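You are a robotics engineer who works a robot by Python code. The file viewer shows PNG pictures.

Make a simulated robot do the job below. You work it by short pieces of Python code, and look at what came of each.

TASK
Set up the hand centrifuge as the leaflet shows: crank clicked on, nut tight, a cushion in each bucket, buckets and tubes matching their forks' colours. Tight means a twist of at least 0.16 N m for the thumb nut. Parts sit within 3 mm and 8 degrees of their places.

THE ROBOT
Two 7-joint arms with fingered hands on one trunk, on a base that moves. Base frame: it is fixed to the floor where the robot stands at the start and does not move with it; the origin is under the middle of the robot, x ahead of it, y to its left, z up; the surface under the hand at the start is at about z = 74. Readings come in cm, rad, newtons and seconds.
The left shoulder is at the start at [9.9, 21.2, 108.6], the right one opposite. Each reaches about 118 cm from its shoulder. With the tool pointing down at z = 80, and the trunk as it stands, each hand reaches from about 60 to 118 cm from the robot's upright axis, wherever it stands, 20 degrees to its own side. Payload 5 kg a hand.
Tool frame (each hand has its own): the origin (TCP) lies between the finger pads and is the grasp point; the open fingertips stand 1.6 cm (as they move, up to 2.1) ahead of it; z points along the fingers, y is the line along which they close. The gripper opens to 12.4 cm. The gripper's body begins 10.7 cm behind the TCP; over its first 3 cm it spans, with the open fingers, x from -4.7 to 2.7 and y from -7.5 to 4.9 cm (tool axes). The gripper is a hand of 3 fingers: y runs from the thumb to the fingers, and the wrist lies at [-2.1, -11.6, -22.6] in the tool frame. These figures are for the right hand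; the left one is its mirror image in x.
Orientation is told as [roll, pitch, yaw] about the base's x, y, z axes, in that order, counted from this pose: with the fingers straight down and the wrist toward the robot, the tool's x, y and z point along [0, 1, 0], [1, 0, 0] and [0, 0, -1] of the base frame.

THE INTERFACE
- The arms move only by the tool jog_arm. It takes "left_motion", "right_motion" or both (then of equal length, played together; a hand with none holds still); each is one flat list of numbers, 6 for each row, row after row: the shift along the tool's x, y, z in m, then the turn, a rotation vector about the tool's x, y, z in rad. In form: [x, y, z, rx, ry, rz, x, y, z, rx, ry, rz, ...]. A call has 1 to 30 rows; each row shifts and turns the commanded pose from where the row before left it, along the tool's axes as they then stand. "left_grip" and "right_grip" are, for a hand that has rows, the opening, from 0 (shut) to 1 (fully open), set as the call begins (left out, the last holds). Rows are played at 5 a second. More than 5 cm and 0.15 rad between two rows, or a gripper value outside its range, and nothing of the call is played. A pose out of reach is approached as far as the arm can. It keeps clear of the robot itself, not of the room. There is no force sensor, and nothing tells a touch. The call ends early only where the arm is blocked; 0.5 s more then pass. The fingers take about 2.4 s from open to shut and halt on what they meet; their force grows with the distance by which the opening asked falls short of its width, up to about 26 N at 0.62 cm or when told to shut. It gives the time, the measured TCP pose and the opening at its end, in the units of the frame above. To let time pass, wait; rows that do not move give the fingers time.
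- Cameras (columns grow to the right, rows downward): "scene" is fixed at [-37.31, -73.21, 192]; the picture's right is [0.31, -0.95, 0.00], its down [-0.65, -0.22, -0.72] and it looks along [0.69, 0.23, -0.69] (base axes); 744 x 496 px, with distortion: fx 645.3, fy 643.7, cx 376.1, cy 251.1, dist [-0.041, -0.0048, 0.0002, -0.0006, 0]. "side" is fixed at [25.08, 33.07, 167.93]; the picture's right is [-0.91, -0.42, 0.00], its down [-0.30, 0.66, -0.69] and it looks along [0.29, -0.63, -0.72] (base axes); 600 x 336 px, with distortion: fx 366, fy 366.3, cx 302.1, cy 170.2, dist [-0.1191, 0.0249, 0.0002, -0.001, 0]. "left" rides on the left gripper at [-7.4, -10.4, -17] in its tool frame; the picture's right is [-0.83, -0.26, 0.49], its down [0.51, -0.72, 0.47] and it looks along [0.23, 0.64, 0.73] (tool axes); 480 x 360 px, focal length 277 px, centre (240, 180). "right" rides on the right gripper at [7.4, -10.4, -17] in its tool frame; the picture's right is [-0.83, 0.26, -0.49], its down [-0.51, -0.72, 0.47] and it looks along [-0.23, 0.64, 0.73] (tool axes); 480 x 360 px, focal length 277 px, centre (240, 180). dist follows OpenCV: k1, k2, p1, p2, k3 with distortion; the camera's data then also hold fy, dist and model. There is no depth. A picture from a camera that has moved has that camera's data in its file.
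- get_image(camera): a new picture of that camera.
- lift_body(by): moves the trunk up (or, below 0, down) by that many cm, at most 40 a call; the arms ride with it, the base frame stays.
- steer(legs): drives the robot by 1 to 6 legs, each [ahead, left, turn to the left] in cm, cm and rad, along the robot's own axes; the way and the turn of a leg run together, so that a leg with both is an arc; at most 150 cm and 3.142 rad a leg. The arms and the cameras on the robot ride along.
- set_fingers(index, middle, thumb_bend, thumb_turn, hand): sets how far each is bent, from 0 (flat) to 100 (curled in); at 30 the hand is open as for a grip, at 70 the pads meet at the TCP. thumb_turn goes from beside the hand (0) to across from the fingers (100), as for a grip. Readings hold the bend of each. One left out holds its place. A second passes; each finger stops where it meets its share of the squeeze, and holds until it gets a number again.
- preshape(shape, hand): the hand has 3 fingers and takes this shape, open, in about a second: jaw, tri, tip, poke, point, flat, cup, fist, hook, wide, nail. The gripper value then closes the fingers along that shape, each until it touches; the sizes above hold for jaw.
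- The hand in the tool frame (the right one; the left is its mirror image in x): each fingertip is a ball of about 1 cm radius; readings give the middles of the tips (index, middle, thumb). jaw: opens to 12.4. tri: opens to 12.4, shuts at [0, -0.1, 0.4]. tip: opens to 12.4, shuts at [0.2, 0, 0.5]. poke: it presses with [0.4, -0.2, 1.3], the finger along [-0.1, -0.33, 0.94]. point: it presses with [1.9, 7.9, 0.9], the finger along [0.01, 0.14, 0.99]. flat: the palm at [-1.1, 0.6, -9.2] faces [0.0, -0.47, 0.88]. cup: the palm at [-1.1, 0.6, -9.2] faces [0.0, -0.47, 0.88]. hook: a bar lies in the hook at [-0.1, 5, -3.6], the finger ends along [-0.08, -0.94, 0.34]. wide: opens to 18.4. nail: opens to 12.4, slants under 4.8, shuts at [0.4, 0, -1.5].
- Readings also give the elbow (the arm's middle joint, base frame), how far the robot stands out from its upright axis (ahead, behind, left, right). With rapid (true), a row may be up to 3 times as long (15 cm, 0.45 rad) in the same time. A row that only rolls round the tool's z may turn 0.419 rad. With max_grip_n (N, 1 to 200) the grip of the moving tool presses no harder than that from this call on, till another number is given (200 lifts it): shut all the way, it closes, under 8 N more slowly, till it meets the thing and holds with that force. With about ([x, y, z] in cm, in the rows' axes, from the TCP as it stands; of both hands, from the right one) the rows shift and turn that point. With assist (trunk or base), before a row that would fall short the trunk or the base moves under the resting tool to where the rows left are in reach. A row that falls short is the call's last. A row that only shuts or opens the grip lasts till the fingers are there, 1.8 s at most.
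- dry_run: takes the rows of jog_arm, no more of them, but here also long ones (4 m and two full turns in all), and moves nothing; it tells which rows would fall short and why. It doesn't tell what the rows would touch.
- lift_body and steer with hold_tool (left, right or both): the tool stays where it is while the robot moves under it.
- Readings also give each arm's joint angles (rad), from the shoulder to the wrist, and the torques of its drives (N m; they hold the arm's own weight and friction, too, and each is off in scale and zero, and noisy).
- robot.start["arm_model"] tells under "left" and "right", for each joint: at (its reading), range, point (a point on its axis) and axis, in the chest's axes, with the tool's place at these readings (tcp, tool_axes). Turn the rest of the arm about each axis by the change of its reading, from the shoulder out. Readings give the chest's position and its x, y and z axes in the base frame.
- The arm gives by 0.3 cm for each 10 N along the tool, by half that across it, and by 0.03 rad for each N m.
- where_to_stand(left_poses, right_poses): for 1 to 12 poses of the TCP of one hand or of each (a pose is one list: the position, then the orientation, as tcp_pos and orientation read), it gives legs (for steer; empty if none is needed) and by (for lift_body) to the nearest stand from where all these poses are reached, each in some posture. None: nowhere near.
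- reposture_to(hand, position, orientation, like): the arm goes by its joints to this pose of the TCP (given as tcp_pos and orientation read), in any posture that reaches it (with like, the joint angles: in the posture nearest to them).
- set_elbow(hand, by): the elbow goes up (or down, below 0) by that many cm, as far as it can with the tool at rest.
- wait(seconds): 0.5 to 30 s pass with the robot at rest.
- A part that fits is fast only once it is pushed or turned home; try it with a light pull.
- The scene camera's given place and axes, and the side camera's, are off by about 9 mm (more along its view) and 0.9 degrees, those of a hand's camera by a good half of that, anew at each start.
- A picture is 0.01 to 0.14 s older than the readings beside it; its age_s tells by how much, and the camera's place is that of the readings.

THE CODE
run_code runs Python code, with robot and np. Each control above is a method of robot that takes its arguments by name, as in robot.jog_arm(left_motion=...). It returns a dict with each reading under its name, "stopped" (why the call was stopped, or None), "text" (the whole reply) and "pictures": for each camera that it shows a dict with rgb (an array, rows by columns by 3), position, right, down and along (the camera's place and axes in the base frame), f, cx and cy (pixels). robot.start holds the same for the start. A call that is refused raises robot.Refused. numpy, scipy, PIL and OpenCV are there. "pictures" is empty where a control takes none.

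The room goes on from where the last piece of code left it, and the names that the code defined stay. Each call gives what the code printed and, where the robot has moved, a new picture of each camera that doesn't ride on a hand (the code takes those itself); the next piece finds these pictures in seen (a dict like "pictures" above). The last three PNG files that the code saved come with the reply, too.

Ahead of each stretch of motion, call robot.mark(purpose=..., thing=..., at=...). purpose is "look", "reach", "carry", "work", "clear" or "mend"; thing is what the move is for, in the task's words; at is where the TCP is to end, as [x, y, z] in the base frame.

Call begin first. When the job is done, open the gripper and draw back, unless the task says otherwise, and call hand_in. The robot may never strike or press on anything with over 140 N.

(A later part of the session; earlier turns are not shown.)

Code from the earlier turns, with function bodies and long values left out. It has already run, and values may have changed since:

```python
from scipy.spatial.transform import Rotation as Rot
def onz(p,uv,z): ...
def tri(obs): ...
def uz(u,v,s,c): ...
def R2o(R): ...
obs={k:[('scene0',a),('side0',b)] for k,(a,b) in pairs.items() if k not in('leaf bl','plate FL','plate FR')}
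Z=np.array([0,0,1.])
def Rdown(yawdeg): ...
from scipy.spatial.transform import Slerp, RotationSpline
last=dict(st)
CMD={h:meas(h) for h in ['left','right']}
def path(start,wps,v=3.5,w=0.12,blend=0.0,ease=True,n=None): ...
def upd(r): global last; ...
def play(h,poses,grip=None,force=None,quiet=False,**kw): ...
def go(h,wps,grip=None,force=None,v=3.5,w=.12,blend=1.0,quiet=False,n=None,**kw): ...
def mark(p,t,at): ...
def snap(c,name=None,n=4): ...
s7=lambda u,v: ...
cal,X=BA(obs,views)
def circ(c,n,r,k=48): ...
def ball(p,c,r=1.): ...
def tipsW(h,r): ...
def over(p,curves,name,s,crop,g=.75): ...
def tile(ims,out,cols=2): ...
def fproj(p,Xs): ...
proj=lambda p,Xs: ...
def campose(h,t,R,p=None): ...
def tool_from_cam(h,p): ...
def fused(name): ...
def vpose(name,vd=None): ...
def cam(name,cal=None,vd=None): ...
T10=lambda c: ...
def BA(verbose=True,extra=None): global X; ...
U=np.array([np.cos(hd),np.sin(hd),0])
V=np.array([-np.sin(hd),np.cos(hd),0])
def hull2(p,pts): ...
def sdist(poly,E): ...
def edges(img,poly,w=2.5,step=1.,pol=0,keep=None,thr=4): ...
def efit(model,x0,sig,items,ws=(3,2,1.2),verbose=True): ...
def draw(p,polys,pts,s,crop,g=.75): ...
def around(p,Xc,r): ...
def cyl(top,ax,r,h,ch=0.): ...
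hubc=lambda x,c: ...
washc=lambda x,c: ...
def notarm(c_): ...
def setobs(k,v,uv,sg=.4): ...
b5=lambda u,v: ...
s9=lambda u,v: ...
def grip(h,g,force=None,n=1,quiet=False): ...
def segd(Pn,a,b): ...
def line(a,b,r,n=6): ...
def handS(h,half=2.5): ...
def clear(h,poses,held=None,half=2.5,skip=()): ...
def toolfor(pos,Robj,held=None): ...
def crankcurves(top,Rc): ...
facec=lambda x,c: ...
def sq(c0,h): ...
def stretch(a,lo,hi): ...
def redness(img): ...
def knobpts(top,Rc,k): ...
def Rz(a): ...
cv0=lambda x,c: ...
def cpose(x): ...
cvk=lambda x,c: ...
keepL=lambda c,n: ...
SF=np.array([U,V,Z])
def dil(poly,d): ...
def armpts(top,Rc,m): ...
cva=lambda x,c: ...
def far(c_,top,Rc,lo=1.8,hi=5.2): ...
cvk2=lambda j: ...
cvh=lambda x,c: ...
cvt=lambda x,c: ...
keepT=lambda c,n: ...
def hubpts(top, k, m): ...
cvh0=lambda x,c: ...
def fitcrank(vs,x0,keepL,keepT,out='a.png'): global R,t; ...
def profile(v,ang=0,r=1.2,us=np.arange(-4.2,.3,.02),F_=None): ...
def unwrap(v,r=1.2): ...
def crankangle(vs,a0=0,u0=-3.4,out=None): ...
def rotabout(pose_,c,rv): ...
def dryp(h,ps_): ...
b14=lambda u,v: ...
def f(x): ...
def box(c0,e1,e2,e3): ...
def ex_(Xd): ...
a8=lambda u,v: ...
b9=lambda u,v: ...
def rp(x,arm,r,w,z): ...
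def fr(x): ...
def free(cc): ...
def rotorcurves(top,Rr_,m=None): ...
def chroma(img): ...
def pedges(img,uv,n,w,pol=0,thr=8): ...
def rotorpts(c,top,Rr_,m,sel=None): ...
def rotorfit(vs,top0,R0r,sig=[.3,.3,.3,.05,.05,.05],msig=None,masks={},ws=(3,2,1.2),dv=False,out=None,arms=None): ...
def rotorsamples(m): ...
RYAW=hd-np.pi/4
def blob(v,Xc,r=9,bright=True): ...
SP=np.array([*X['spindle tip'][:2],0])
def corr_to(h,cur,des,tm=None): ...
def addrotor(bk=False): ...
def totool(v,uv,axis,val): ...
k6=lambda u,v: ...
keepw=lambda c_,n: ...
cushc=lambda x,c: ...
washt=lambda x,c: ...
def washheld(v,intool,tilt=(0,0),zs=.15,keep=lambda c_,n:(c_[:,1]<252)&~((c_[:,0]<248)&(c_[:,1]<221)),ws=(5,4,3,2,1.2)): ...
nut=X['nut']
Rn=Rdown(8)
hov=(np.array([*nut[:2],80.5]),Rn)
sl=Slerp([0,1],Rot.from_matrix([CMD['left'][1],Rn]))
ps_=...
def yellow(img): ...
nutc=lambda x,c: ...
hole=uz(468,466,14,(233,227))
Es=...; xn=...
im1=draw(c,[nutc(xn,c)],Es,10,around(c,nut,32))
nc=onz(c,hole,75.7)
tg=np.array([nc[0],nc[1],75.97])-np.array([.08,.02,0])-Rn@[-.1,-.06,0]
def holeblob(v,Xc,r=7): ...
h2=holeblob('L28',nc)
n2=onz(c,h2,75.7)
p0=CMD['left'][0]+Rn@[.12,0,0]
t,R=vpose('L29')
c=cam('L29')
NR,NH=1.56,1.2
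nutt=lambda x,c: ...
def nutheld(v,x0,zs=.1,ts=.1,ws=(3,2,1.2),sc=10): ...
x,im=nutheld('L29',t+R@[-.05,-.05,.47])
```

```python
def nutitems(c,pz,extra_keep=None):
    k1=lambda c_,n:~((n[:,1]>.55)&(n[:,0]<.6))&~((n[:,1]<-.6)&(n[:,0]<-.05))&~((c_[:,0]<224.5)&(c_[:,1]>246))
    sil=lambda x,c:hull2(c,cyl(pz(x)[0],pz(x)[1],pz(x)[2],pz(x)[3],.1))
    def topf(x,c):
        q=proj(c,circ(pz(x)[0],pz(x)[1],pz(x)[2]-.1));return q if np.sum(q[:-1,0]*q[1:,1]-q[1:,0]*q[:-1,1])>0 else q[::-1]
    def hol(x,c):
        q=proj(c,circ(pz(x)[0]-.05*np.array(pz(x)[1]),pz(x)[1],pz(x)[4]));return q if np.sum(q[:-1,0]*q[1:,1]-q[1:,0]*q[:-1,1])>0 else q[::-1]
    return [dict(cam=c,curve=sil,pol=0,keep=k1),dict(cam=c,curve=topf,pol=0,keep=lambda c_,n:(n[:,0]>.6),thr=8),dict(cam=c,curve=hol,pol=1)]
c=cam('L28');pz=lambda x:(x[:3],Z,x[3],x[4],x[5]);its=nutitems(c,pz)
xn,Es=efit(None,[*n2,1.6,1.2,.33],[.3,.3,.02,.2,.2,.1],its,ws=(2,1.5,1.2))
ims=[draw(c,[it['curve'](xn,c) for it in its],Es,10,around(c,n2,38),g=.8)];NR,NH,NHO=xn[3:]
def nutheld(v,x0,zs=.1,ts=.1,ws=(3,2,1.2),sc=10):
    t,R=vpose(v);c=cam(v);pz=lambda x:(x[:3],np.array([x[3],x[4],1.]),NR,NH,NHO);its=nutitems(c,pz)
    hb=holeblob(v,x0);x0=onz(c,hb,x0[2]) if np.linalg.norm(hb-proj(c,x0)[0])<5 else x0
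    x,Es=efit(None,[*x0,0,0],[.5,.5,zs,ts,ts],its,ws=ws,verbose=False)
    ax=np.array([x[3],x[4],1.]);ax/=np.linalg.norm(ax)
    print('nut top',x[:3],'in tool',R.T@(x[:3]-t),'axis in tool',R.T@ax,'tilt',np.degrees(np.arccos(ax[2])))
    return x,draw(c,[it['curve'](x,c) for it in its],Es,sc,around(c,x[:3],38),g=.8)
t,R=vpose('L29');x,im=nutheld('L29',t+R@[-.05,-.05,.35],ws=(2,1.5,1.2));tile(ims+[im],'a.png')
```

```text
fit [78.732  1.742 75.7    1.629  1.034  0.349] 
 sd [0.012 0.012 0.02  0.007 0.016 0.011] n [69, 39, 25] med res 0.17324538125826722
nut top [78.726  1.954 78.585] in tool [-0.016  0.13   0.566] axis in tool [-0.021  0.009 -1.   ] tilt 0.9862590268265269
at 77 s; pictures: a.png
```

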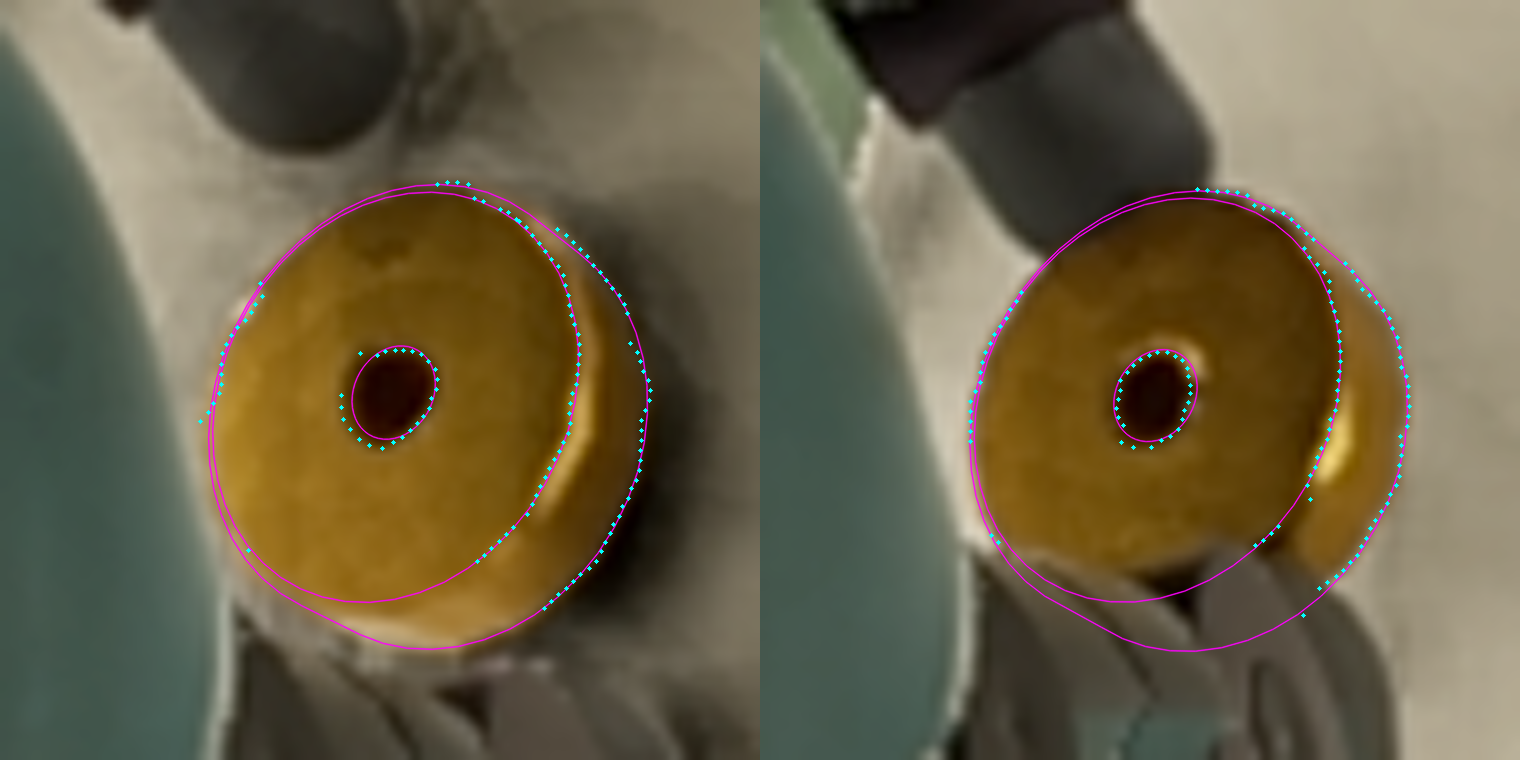

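```python
NT=np.array([-.1,0,.38]);Y0=-8
Rs=Rdown(Y0);st1=(SP+Z*102.9+Rs@[2.4,0,0]-Rs@NT,Rs)
p0=CMD['left'][0]
ps_=path(CMD['left'],[(np.array([76,-2,90.]),Rdown(4)),(np.array([60,-18,104.]),Rdown(-5)),st1],3.2,.1,1.5)
print(len(ps_),clear('left',ps_,[np.r_[NT+[0,0,.5],1.7]],half=2))
if dryp('left',ps_):
    play('left',ps_)
    p=snap('left','L30',n=8);t,R=vpose('L30');c=cam('L30');print('fused',t,'cam',tool_from_cam('left',p)[0])
    x,im=nutheld('L30',t+R@NT,ws=(2,1.5,1.2))
    cr=around(c,SP+Z*100,30);print(cr)
    snap('scene','scene30');snap('side','side30')
    cv_=[circ(SP+Z*100.85,Z,.3),SP+Z*100.91,circ(SP+Z*99.4,Z,1.4),circ(t+R@NT,Z,NR)]
    tile([im,over(c,cv_,None,13,cr,g=.9)]+[over(cam(v),cv_,None,19,around(cam(v),SP+Z*101,20)) for v in ['scene30','side30']],'a.png')
```

```text
18 [((0.5, 17), ('held', 'stud')), ((1.9, 17), ('held', 'arm2')), ((1.9, 17), ('held', 'column')), ((2.3, 17), ('held', 'arm1')), ((2.4, 17), ('held', 'arm0')), ((2.4, 17), ('held', 'arm3'))]
left t 81.1 pos [ 52.82 -29.39 103.28] err [ 0.04  -0.136  0.   ] rot err deg [-0.251 -0.139  0.265] w 2.53 
  tips [[-0.25, 2.16, 0.47], [1.23, -0.32, -7.08], [-0.12, -2.43, 0.37]] bend [61.0, 100.0, 62.0, 100.0] 
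  q [2.524, -0.019, -1.436, 1.913, 1.283, -1.724, 1.77] elb [55.16, 16.34, 124.33] chest [8.32, -0.1, 109.88] 
  tau [31.33, 0.78, 25.13, -7.75, -1.26, -0.35, 0.03]
fused [ 52.829 -29.287 103.301] cam [ 52.839 -29.184 103.323]
nut top [ 52.891 -29.396 102.815] in tool [-0.098  0.074  0.487] axis in tool [-0.013  0.002 -1.   ] tilt 0.5686850166702053
(254, 209, 314, 269)
at 81 s; pictures: scene, side, a.png
```

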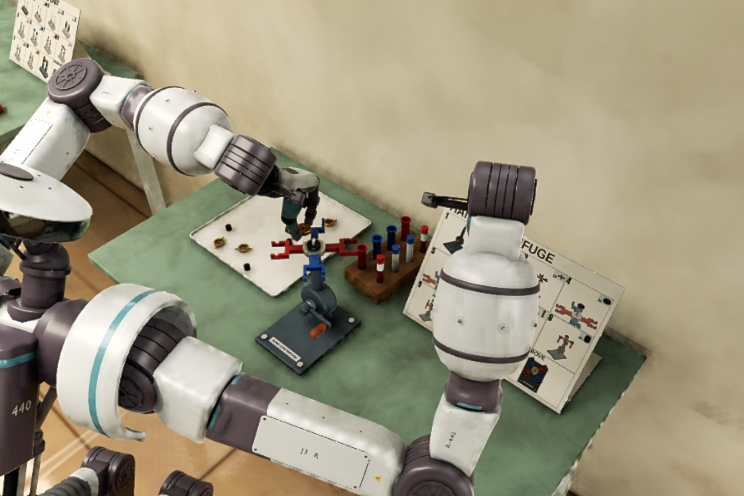

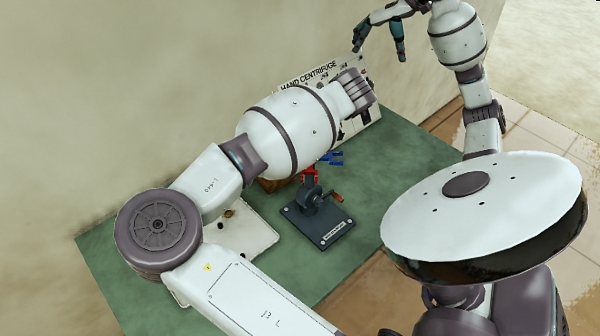

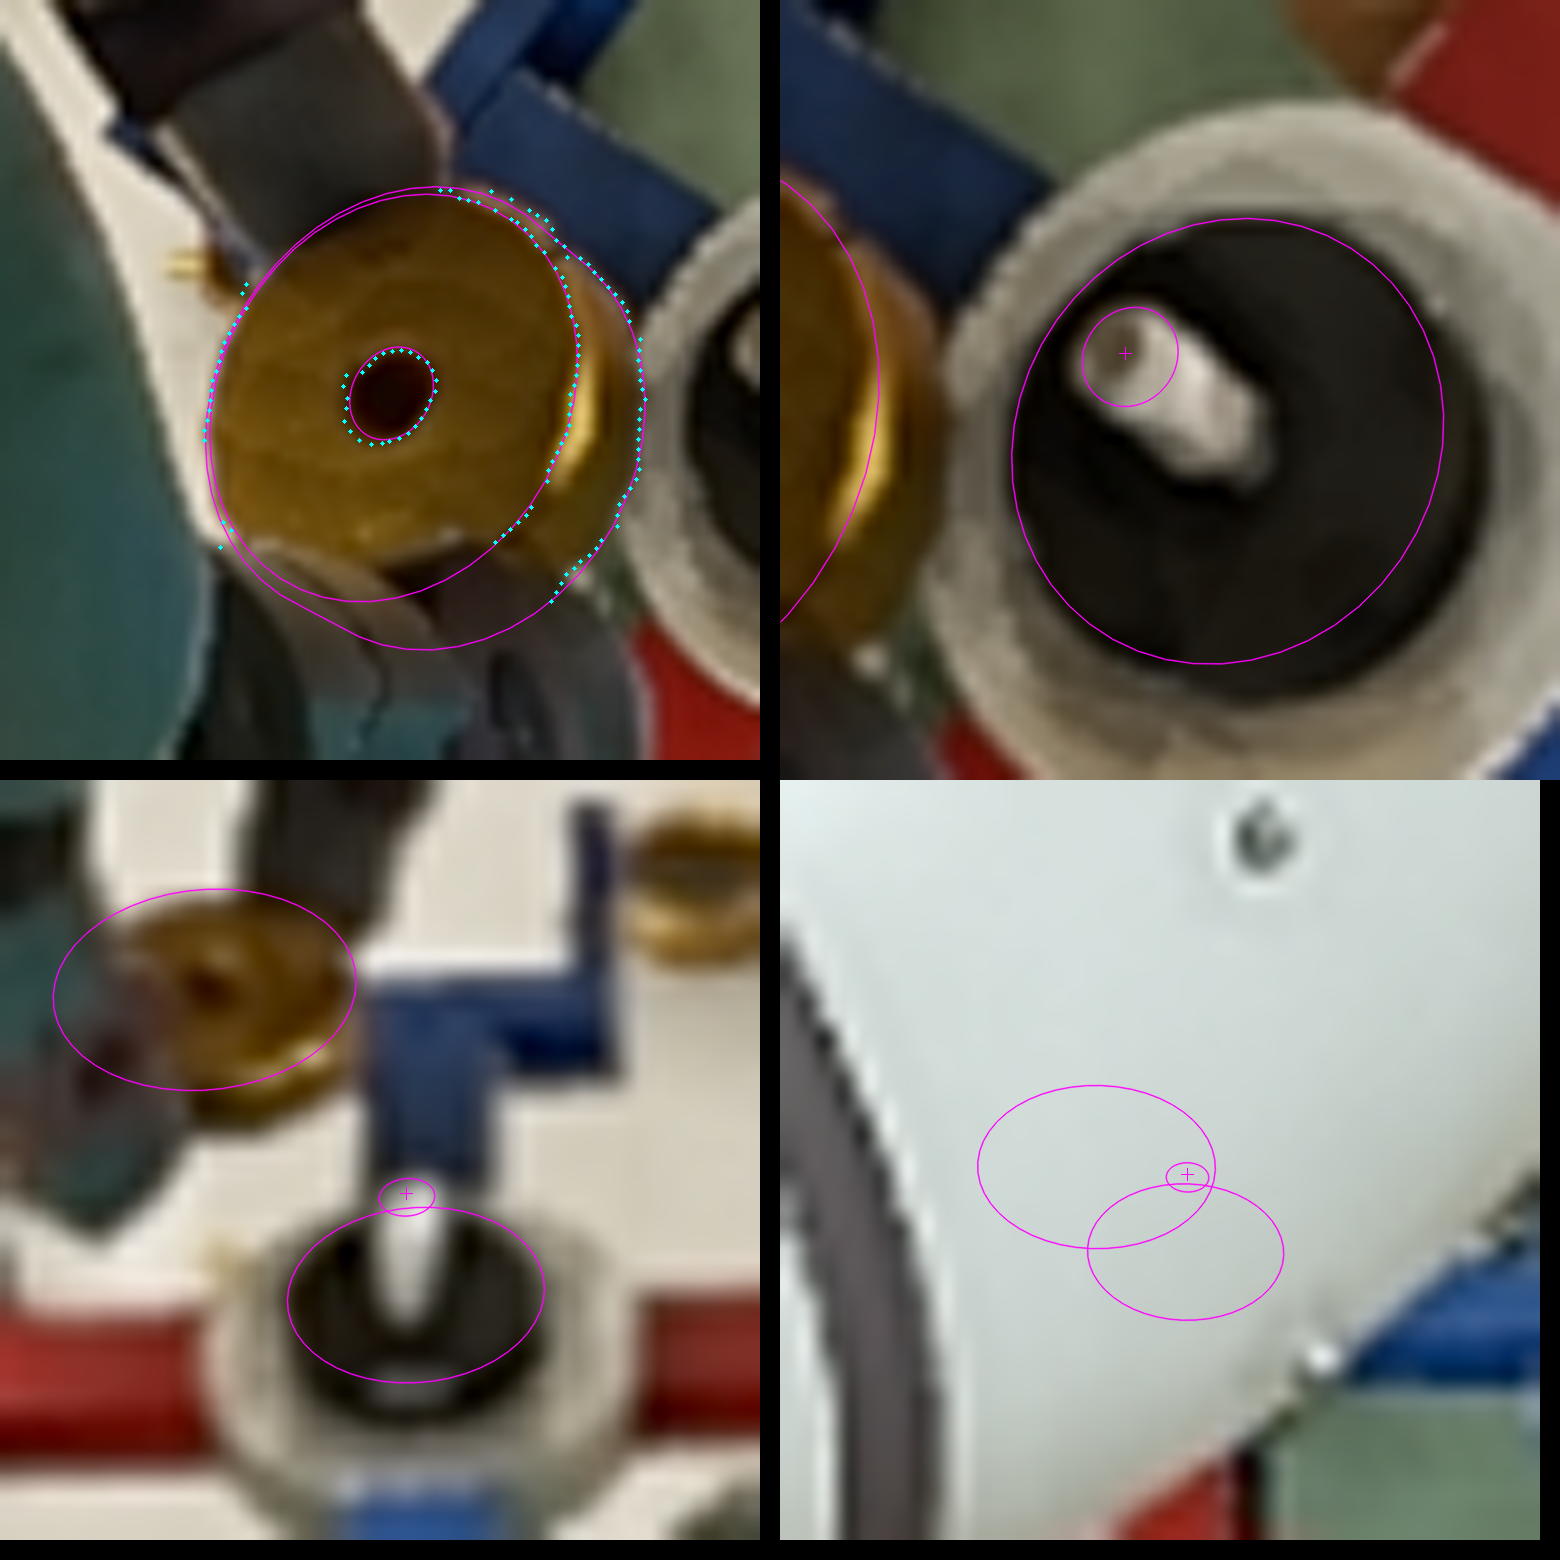

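```python
setobs('spindle tip','L30',uz(332,352,13,cr[:2]),.3);setobs('spindle tip','L23',uz(355,337,13,(247,205)),.3)
s=BA(verbose=['spindle tip','nut'],extra=ex_);SP=np.array([*X['spindle tip'][:2],0]);TIPZ=X['spindle tip'][2]
t,R=vpose('L30');c=cam('L30');tipv=onz(c,obs['spindle tip'][-2][1],TIPZ);print('tip',tipv,'tool',t,'cmd',CMD['left'][0])
x,im=nutheld('L30',t+R@NT,zs=.03,ws=(2,1.5,1.2));NT=R.T@(x[:3]-t)
d=np.array([*tipv[:2],TIPZ+1.1+.35])-x[:3]
p1=CMD['left'][0]+d;Rs2=Rot.from_rotvec(-Rot.from_matrix(R@Rs.T).as_rotvec()*[1,1,0]*.5).as_matrix()@Rs
ps_=path(CMD['left'],[(p1+Rs@[.5,0,0]+Z*.15,Rs2),(p1,Rs2)],.9,.1,.4)+[(p1,Rs2)]
play('left',ps_)
p=snap('left','L31',n=6);t,R=vpose('L31');c=cam('L31');print('fused',t,'nut rel',SF@(t+R@NT-SP))
top,Rt,_=rotorfit(['L31'],SP+Z*98.85,Rz(RYAW),sig=[.3,.3,.02,.01,.01,.05],ws=(4,2,1.2));print('rotor rel L31',SF@(top-SP))
top0,Rt,_=rotorfit(['L30'],SP+Z*98.85,Rz(RYAW),sig=[.3,.3,.02,.01,.01,.05],ws=(4,2,1.2));print('rotor rel L30',SF@(top0-SP),'tip L30',SF@(tipv-SP))
print('nut rel stud',SF@(t+R@NT-(tipv+top-top0)))
```

```text
scene [ 0.669 -0.031  1.153] [-0.454  0.516  0.467] sd [0.262 0.271 0.247] [0.1   0.098 0.086]
side [-0.545  0.573 -1.05 ] [-0.239  0.389  0.113] sd [0.284 0.306 0.16 ] [0.151 0.141 0.075]
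left [-0.244  0.11   0.941] [0.425 0.037 0.367] sd [0.036 0.038 0.048] [0.076 0.071 0.074]
right [0.106 0.139 0.26 ] [-0.429  0.399 -0.234] sd [0.111 0.087 0.214] [0.161 0.188 0.139]
spindle tip [ 52.445 -31.712 100.926] sd [0.03 0.03 0.04] [[0.1, 0.0], [0.0, -0.0], [-0.3, 0.1], [0.0, 0.0], [0.1, -0.0], [0.1, -0.0]]
nut [78.688  1.589 75.703] sd [0.09 0.07 0.17] [[0.0, -0.0], [0.0, 0.0], [-0.0, 0.0]]
tips [[-0.1, 0.0], [-0.6, -0.2], [-0.6, 0.1], [0.3, -0.4], [0.7, -0.6], [-0.2, 0.4], [0.1, 0.1], [0.4, -0.3], [0.6, -0.0], [0.2, 0.4], [0.5, 0.7]]
cost 83.57986766504744 dof 203
tip [ 52.45  -31.703 100.926] tool [ 52.817 -29.315 103.29 ] cmd [ 52.78  -29.254 103.28 ]
nut top [ 52.803 -29.452 102.898] in tool [-0.137  0.004  0.393] axis in tool [-0.011  0.017 -1.   ] tilt 0.9099143416300397
left t 82.5 pos [ 52.52 -31.44 102.73] err [ 0.093  0.065 -0.028] rot err deg [-0.345 -0.088  0.265] w 2.53 
  tips [[-0.25, 2.16, 0.47], [1.23, -0.32, -7.08], [-0.12, -2.43, 0.37]] bend [61.0, 100.0, 62.0, 100.0] 
  q [2.606, -0.058, -1.51, 1.873, 1.339, -1.632, 1.799] elb [53.5, 14.82, 127.6] chest [8.29, 0.05, 109.99] 
  tau [30.99, 2.39, 24.05, -7.59, -0.86, -0.24, 0.04]
fused [ 52.444 -31.379 102.768] nut rel [ -0.092   0.173 102.375]
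rotor [ 52.356 -31.693  98.85 ] tilt deg [ 0.645 -1.032] yaw -68.00687750577876 sd [0.01  0.012 0.018] [0.366 0.339 0.143] n [np.int64(140)] rest [-0.117] res 0.2722208623420943
rotor rel L31 [-0.089 -0.018 98.85 ]
rotor [ 52.38  -31.787  98.879] tilt deg [0.131 0.186] yaw -68.58041597502533 sd [0.008 0.005 0.022] [0.176 0.175 0.052] n [np.int64(193)] rest [-0.039] res 0.25036962793694545
rotor rel L30 [-0.029 -0.095 98.879] tip L30 [  0.002   0.011 100.926]
nut rel stud [-0.034  0.086  1.479]
at 83 s; pictures: scene, side
```

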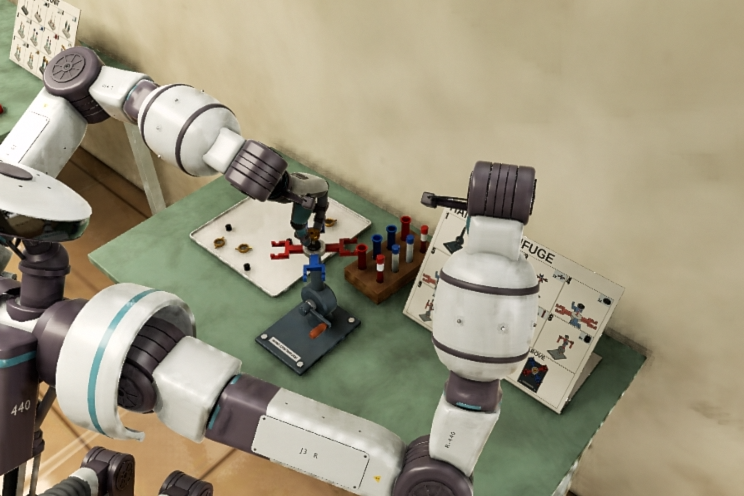

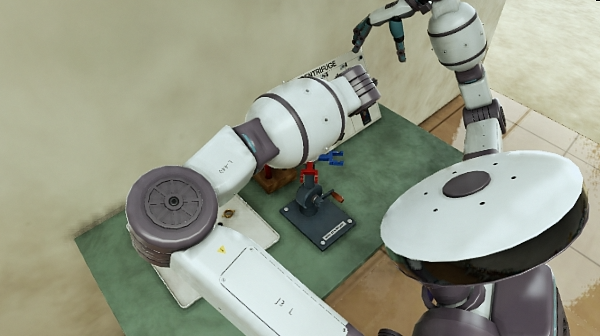

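```python
mark('work','thumb nut',[SP[0],SP[1],100.8])
p0,R0_=CMD['left'];p1=p0+U*.04-V*.11
play('left',[(p1-Z*k,R0_) for k in (.1,.3,.5,.65,.8)])
p=snap('left','L32',n=6);t,R=vpose('L32');c=cam('L32');print('fused',t,'err',t-CMD['left'][0])
x,im=nutheld('L32',t+R@NT,zs=.03,ws=(2,1.5,1.2));print(SF@(x[:3]-SP))
snap('scene','scene32');tile([im,over(cam('scene32'),[circ(x[:3],Z,NR)],None,19,around(cam('scene32'),SP+Z*101,20))],'a.png')
```

```text
left t 83.8 pos [ 52.42 -31.54 101.91] err [-0.     0.081 -0.048] rot err deg [-0.345 -0.087  0.15 ] w 2.51 
  tips [[-0.25, 2.16, 0.47], [1.23, -0.32, -7.08], [-0.12, -2.43, 0.37]] bend [61.0, 100.0, 62.0, 100.0] 
  q [2.595, -0.061, -1.518, 1.874, 1.326, -1.627, 1.806] elb [53.31, 14.49, 127.37] chest [8.28, 0.05, 109.99] 
  tau [30.98, 2.86, 24.89, -6.62, -1.01, -0.02, 0.04]
fused [ 52.451 -31.508 101.921] err [ 0.031  0.113 -0.037]
nut top [ 52.434 -31.646 101.529] in tool [-0.137  0.001  0.392] axis in tool [-0.046  0.018 -0.999] tilt 2.6135431806849847
[ -0.036   0.056 101.529]
at 84 s; pictures: scene, side, a.png
```

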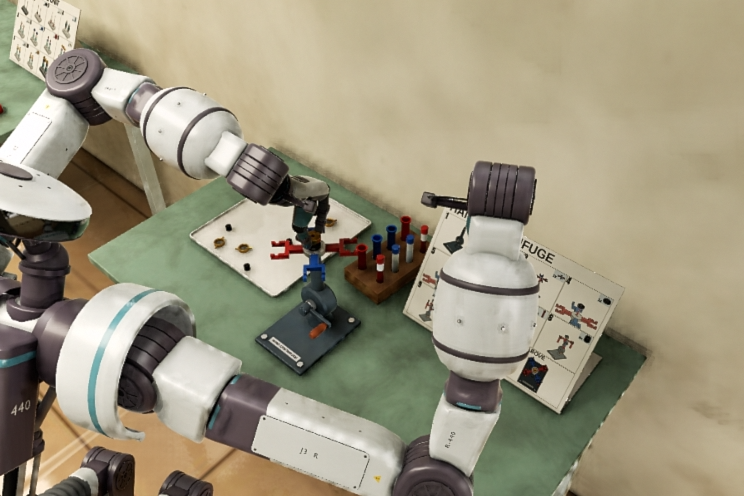

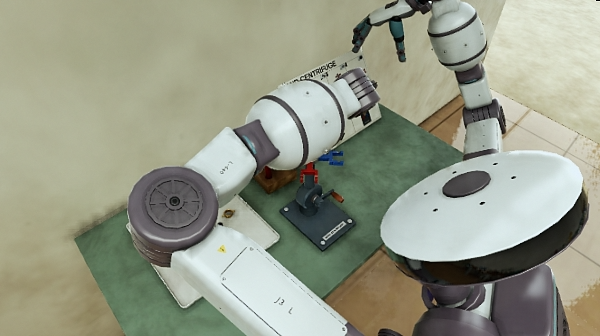

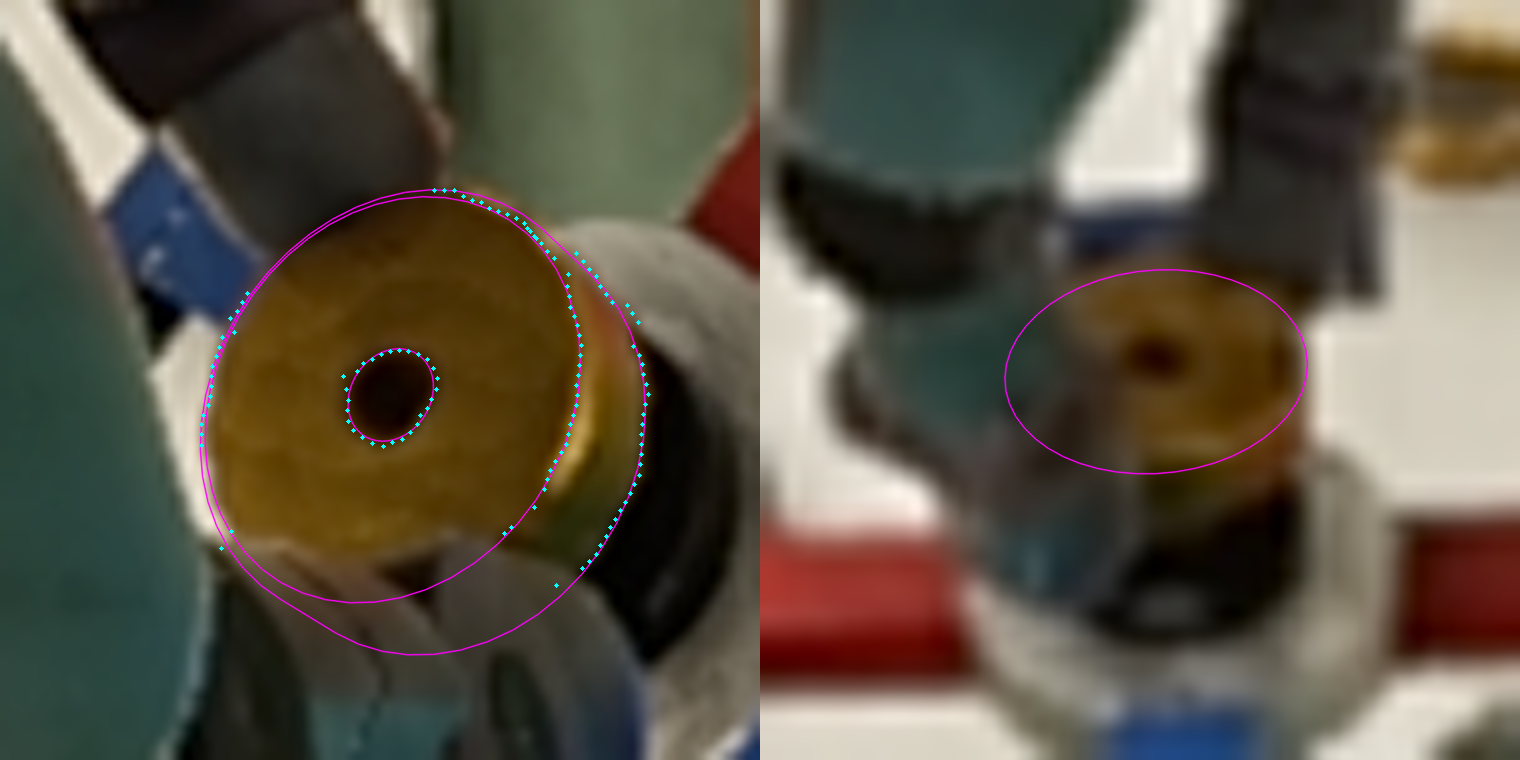

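```python
p1,R0_=CMD['left']
play('left',[(p1-Z*k,R0_) for k in (.15,.3,.45,.6)])
p=snap('left','L33',n=6);t,R=vpose('L33');c=cam('L33');print('fused',t,'err',t-CMD['left'][0])
x,im=nutheld('L33',t+R@NT,zs=.1,ws=(2,1.5,1.2));print(SF@(x[:3]-SP))
snap('scene','scene33');tile([im,over(cam('scene33'),[circ(x[:3],Z,NR)],None,19,around(cam('scene33'),SP+Z*101,20))],'a.png')
```

```text
left t 84.9 pos [ 52.41 -31.49 101.59] err [-0.01   0.131  0.232] rot err deg [-0.361 -0.201  0.265] w 2.5 
  tips [[-0.25, 2.16, 0.47], [1.23, -0.32, -7.08], [-0.12, -2.43, 0.37]] bend [61.0, 100.0, 62.0, 100.0] 
  q [2.59, -0.063, -1.524, 1.88, 1.319, -1.627, 1.812] elb [53.67, 14.66, 127.1] chest [8.3, 0.07, 109.99] 
  tau [28.57, 1.04, 23.87, -6.93, -0.22, 0.41, 0.07]
fused [ 52.474 -31.427 101.578] err [0.054 0.194 0.22 ]
nut top [ 52.492 -31.534 101.221] in tool [-0.103  0.032  0.357] axis in tool [ 0.013 -0.025 -1.   ] tilt 1.8002402716267898
[ -0.028   0.182 101.221]
at 85 s; pictures: scene, side, a.png
```

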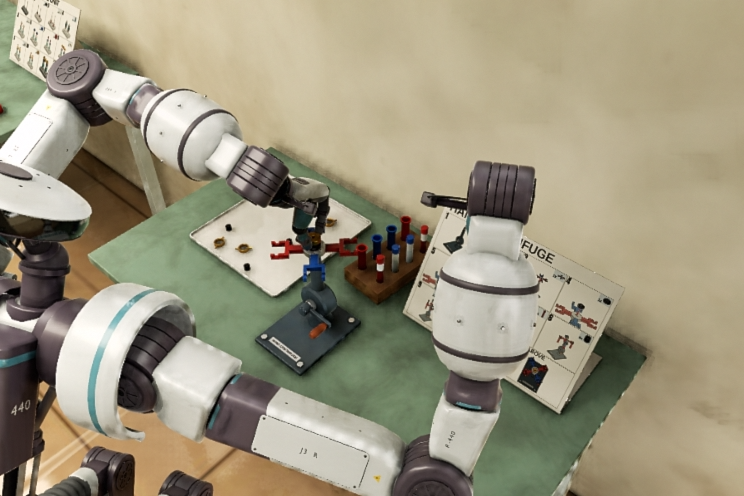

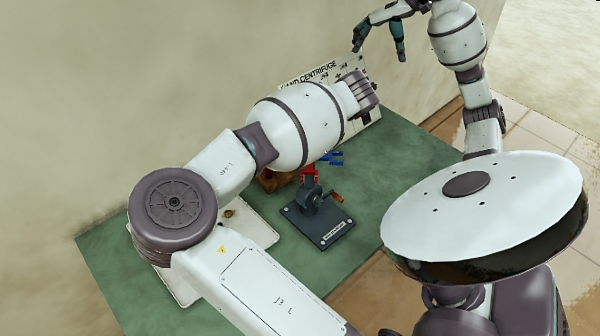

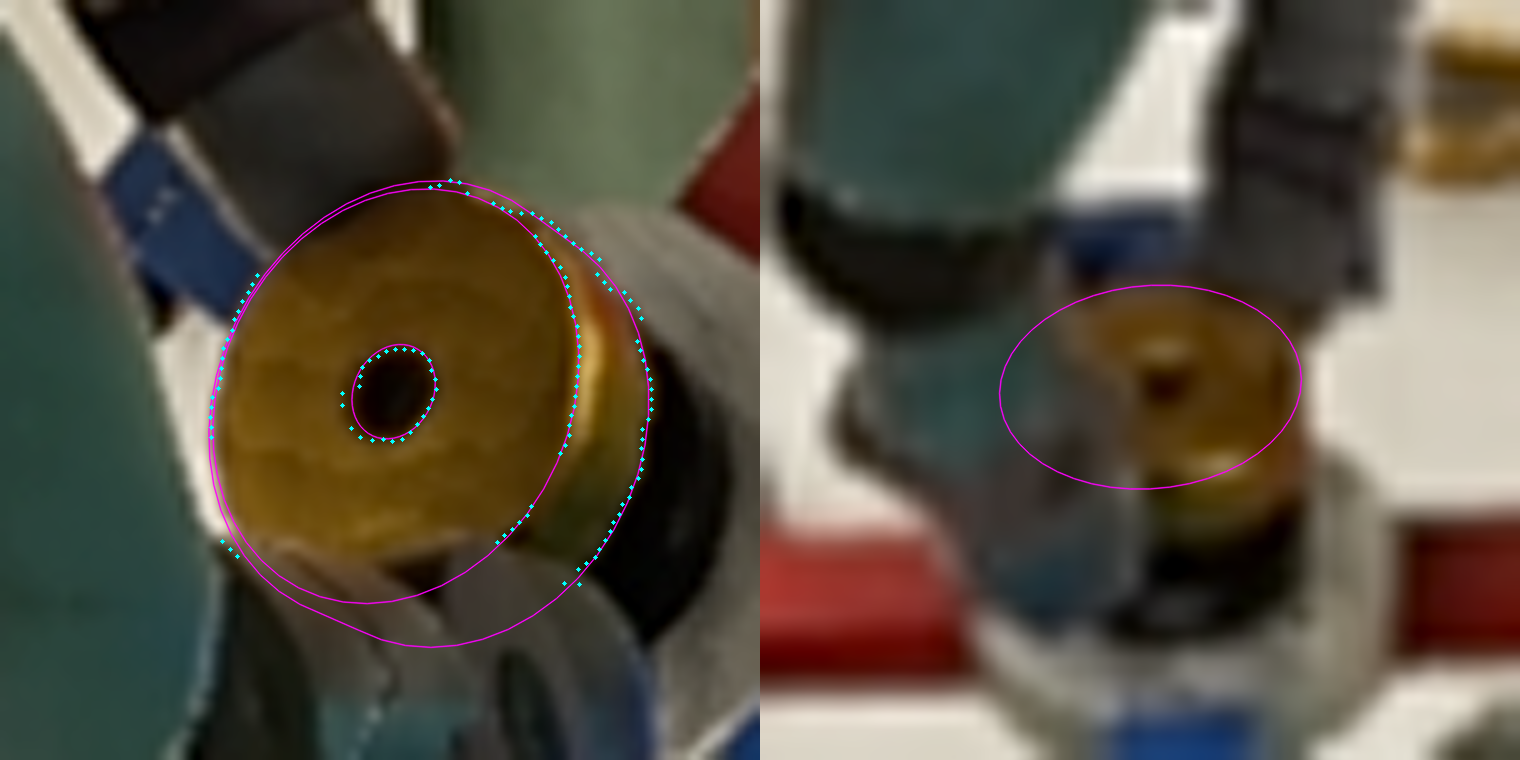

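```python
def turnposes(start,ang,dz=0,pt=(0,0,0),step=.145):
    p,R_=start;c0=p+R_@np.array(pt,float);n=int(np.ceil(abs(ang)/step))+1
    w=np.ones(n);w[0]=w[-1]=.5;f=np.cumsum(w)/w.sum();out=[]
    for k in f:
        Rk=R_@Rz(ang*k);out.append((c0-Rk@np.array(pt,float)+Z*dz*k,Rk))
    return out
def yawof(R_): return np.degrees(np.arctan2(R_[1,1],R_[0,1]))
p1,R1=CMD['left'];R1=Rdown(yawof(R1))
ps_=turnposes((p1,R1),np.radians(170),-.1,(-.12,.02,0));print(len(ps_),yawof(ps_[-1][1]))
if dryp('left',ps_):
    play('left',ps_)
    p=snap('left','L34',n=6);t,R=vpose('L34');c=cam('L34');print('fused',t,'err',t-CMD['left'][0])
    x,im=nutheld('L34',t+R@NT,zs=.1,ws=(2,1.5,1.2));print(SF@(x[:3]-SP))
    snap('scene','scene34');snap('side','side34');tile([im,over(c,[],None,4,(150,140,340,330))]+[over(cam(v),[circ(x[:3],Z,NR)],None,19,around(cam(v),SP+Z*101,20)) for v in ['scene34','side34']],'a.png')
```

```text
22 -177.99993266595746
left t 89.8 pos [ 52.38 -31.99 101.36] err [-0.067 -0.128  0.102] rot err deg [-0.175  0.109 -0.304] w 2.64 
  tips [[-0.25, 2.16, 0.47], [1.23, -0.32, -7.08], [-0.14, -2.46, 0.34]] bend [61.0, 100.0, 61.0, 100.0] 
  q [2.417, -0.171, -1.497, 1.26, 2.414, -1.702, -1.587] elb [55.29, 9.63, 119.04] chest [8.29, 0.04, 109.95] 
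  tau [35.05, -0.93, 21.66, -3.74, 0.87, -0.7, 0.12]
fused [ 52.382 -31.911 101.396] err [-0.065 -0.049  0.138]
nut top [ 52.342 -31.863 101.061] in tool [-0.049  0.039  0.335] axis in tool [-0.003  0.011 -1.   ] tilt 0.6700492073182704
[ -0.034  -0.18  101.061]
at 90 s; pictures: scene, side, a.png
```

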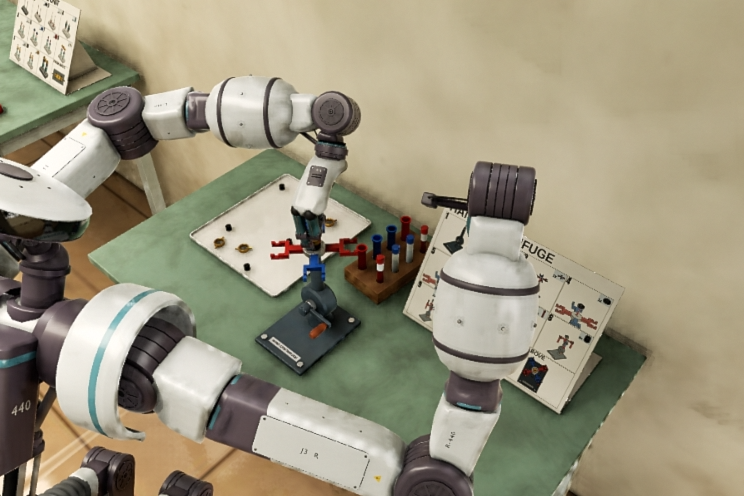

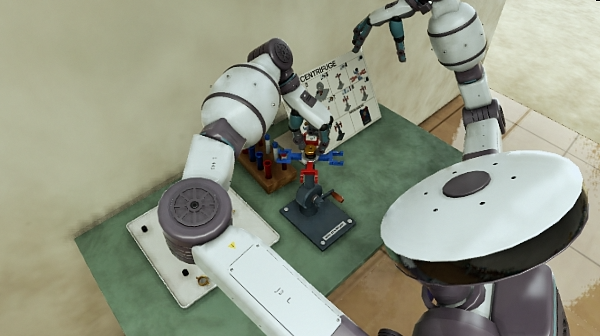

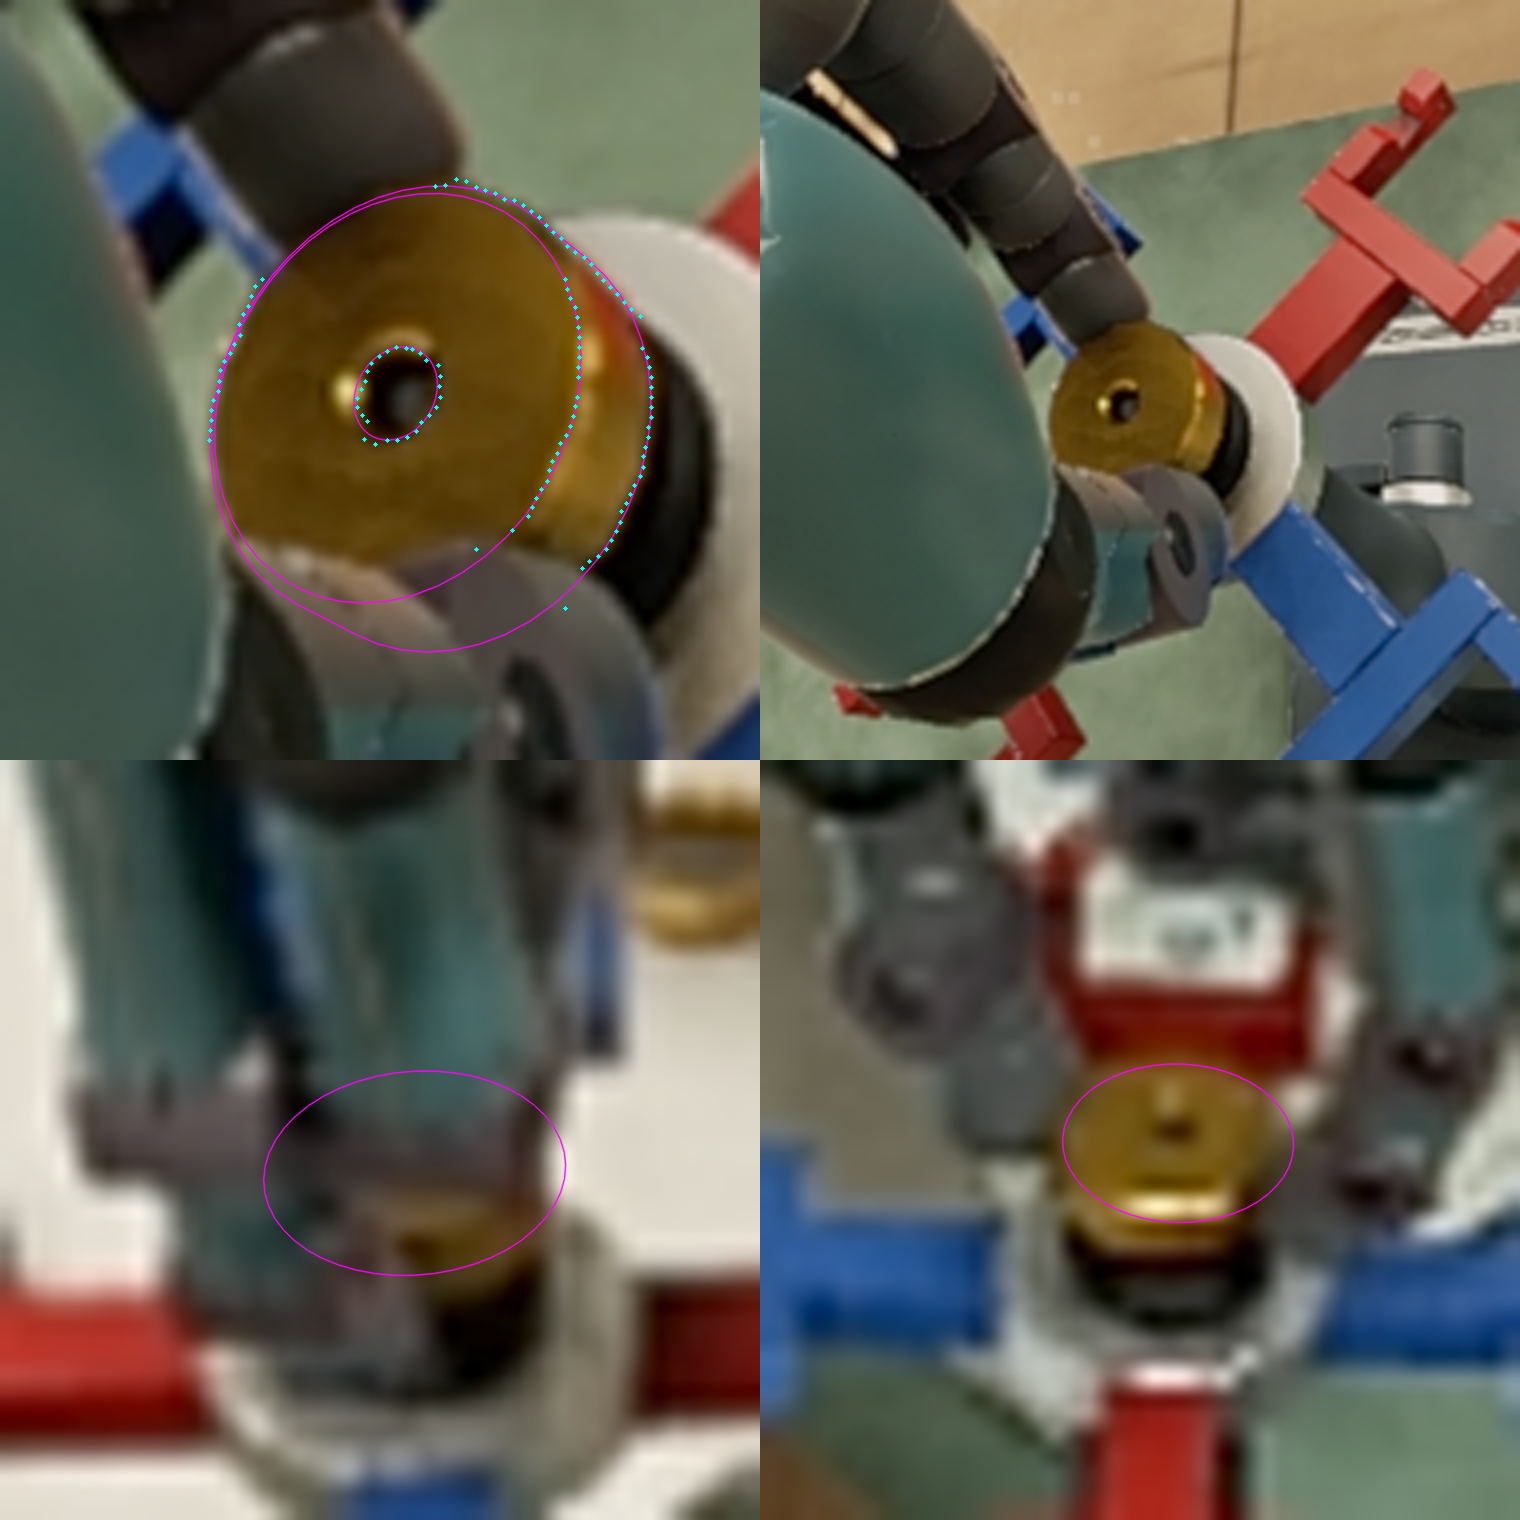

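```python
def roll(start,ang,step=.36):
    p,R_=start;n=int(np.ceil(abs(ang)/step))+1;w=np.ones(n);w[0]=w[-1]=.5
    return [(p,R_@Rz(ang*k)) for k in np.cumsum(w)/w.sum()]
def regrip(z,ang,force):
    p,R_=CMD['left'];pc=np.array([SP[0],SP[1],z])
    play('left',[(p+Z*.1,R_)]*2+[(pc,R_)]+roll((pc,R_),-np.radians(ang)),grip=4.3/12.4,force=200,quiet=True)
    R1=CMD['left'][1]
    play('left',[(pc-R1@[-.12,0,0],R1)]*5,grip=0,force=force)
def nutlook(n,zs=.1):
    global x,t,R,c
    p=snap('left',n,n=6);t,R=vpose(n);c=cam(n);print('fused',t,'err',t-CMD['left'][0],'rot err',np.degrees(Rot.from_matrix(R@CMD['left'][1].T).as_rotvec()))
    x,im=nutheld(n,np.array([SP[0],SP[1],NZ]),zs=zs,ts=.01,ws=(2,1.5,1.2));print(SF@(x[:3]-SP));return im
NZ=101.06
regrip(101.15,170,14)
im0=nutlook('L35')
play('left',turnposes(CMD['left'],np.radians(170),-.18,(-.12,0,0)))
NZ=100.9;im=nutlook('L36');snap('side','side36')
tile([im0,im,over(cam('side34'),[],None,19,around(cam('side34'),SP+Z*101,20)),over(cam('side36'),[],None,19,around(cam('side36'),SP+Z*101,20))],'a.png')
```

```text
left t 94.5 pos [ 52.44 -31.48 101.33] err [-0.021  0.113  0.18 ] rot err deg [-0.137 -0.154  0.036] w 2.35 
  tips [[-0.24, 2.22, 0.49], [1.18, -0.46, -6.16], [0.0, -2.38, 0.52]] bend [61.0, 96.0, 62.0, 100.0] 
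  q [2.777, -0.066, -1.665, 1.883, 1.445, -1.426, 1.85] elb [50.19, 14.51, 134.2] chest [8.35, 0.0, 109.86] 
  tau [28.73, 5.65, 23.24, -9.06, -0.59, -0.34, 0.13]
fused [ 52.467 -31.532 101.299] err [0.005 0.061 0.149] rot err [-0.197 -0.14  -0.033]
nut top [ 52.591 -31.569 101.07 ] in tool [-0.018  0.128  0.229] axis in tool [-0.004 -0.012 -1.   ] tilt 0.8449475952249553
[  0.077   0.19  101.07 ]
left t 99.4 pos [ 52.38 -31.72 101.05] err [-0.069  0.112  0.08 ] rot err deg [-0.178  0.166 -0.018] w 2.43 
  tips [[-0.24, 2.22, 0.49], [1.24, -0.2, -7.07], [-0.02, -2.37, 0.27]] bend [61.0, 100.0, 61.0, 100.0] 
  q [2.391, -0.171, -1.468, 1.264, 2.384, -1.716, -1.564] elb [55.46, 9.54, 117.77] chest [8.33, 0.09, 109.72] 
  tau [36.81, -0.18, 22.74, -5.28, 0.81, -0.78, 0.05]
fused [ 52.379 -31.761 101.128] err [-0.07   0.071  0.158] rot err [-0.188  0.163 -0.077]
nut top [ 52.315 -31.759 101.035] in tool [-0.005  0.063  0.093] axis in tool [ 0.002  0.005 -1.   ] tilt 0.10267287467285527
[ -0.1    -0.094 101.035]
at 99 s; pictures: scene, side, a.png
```

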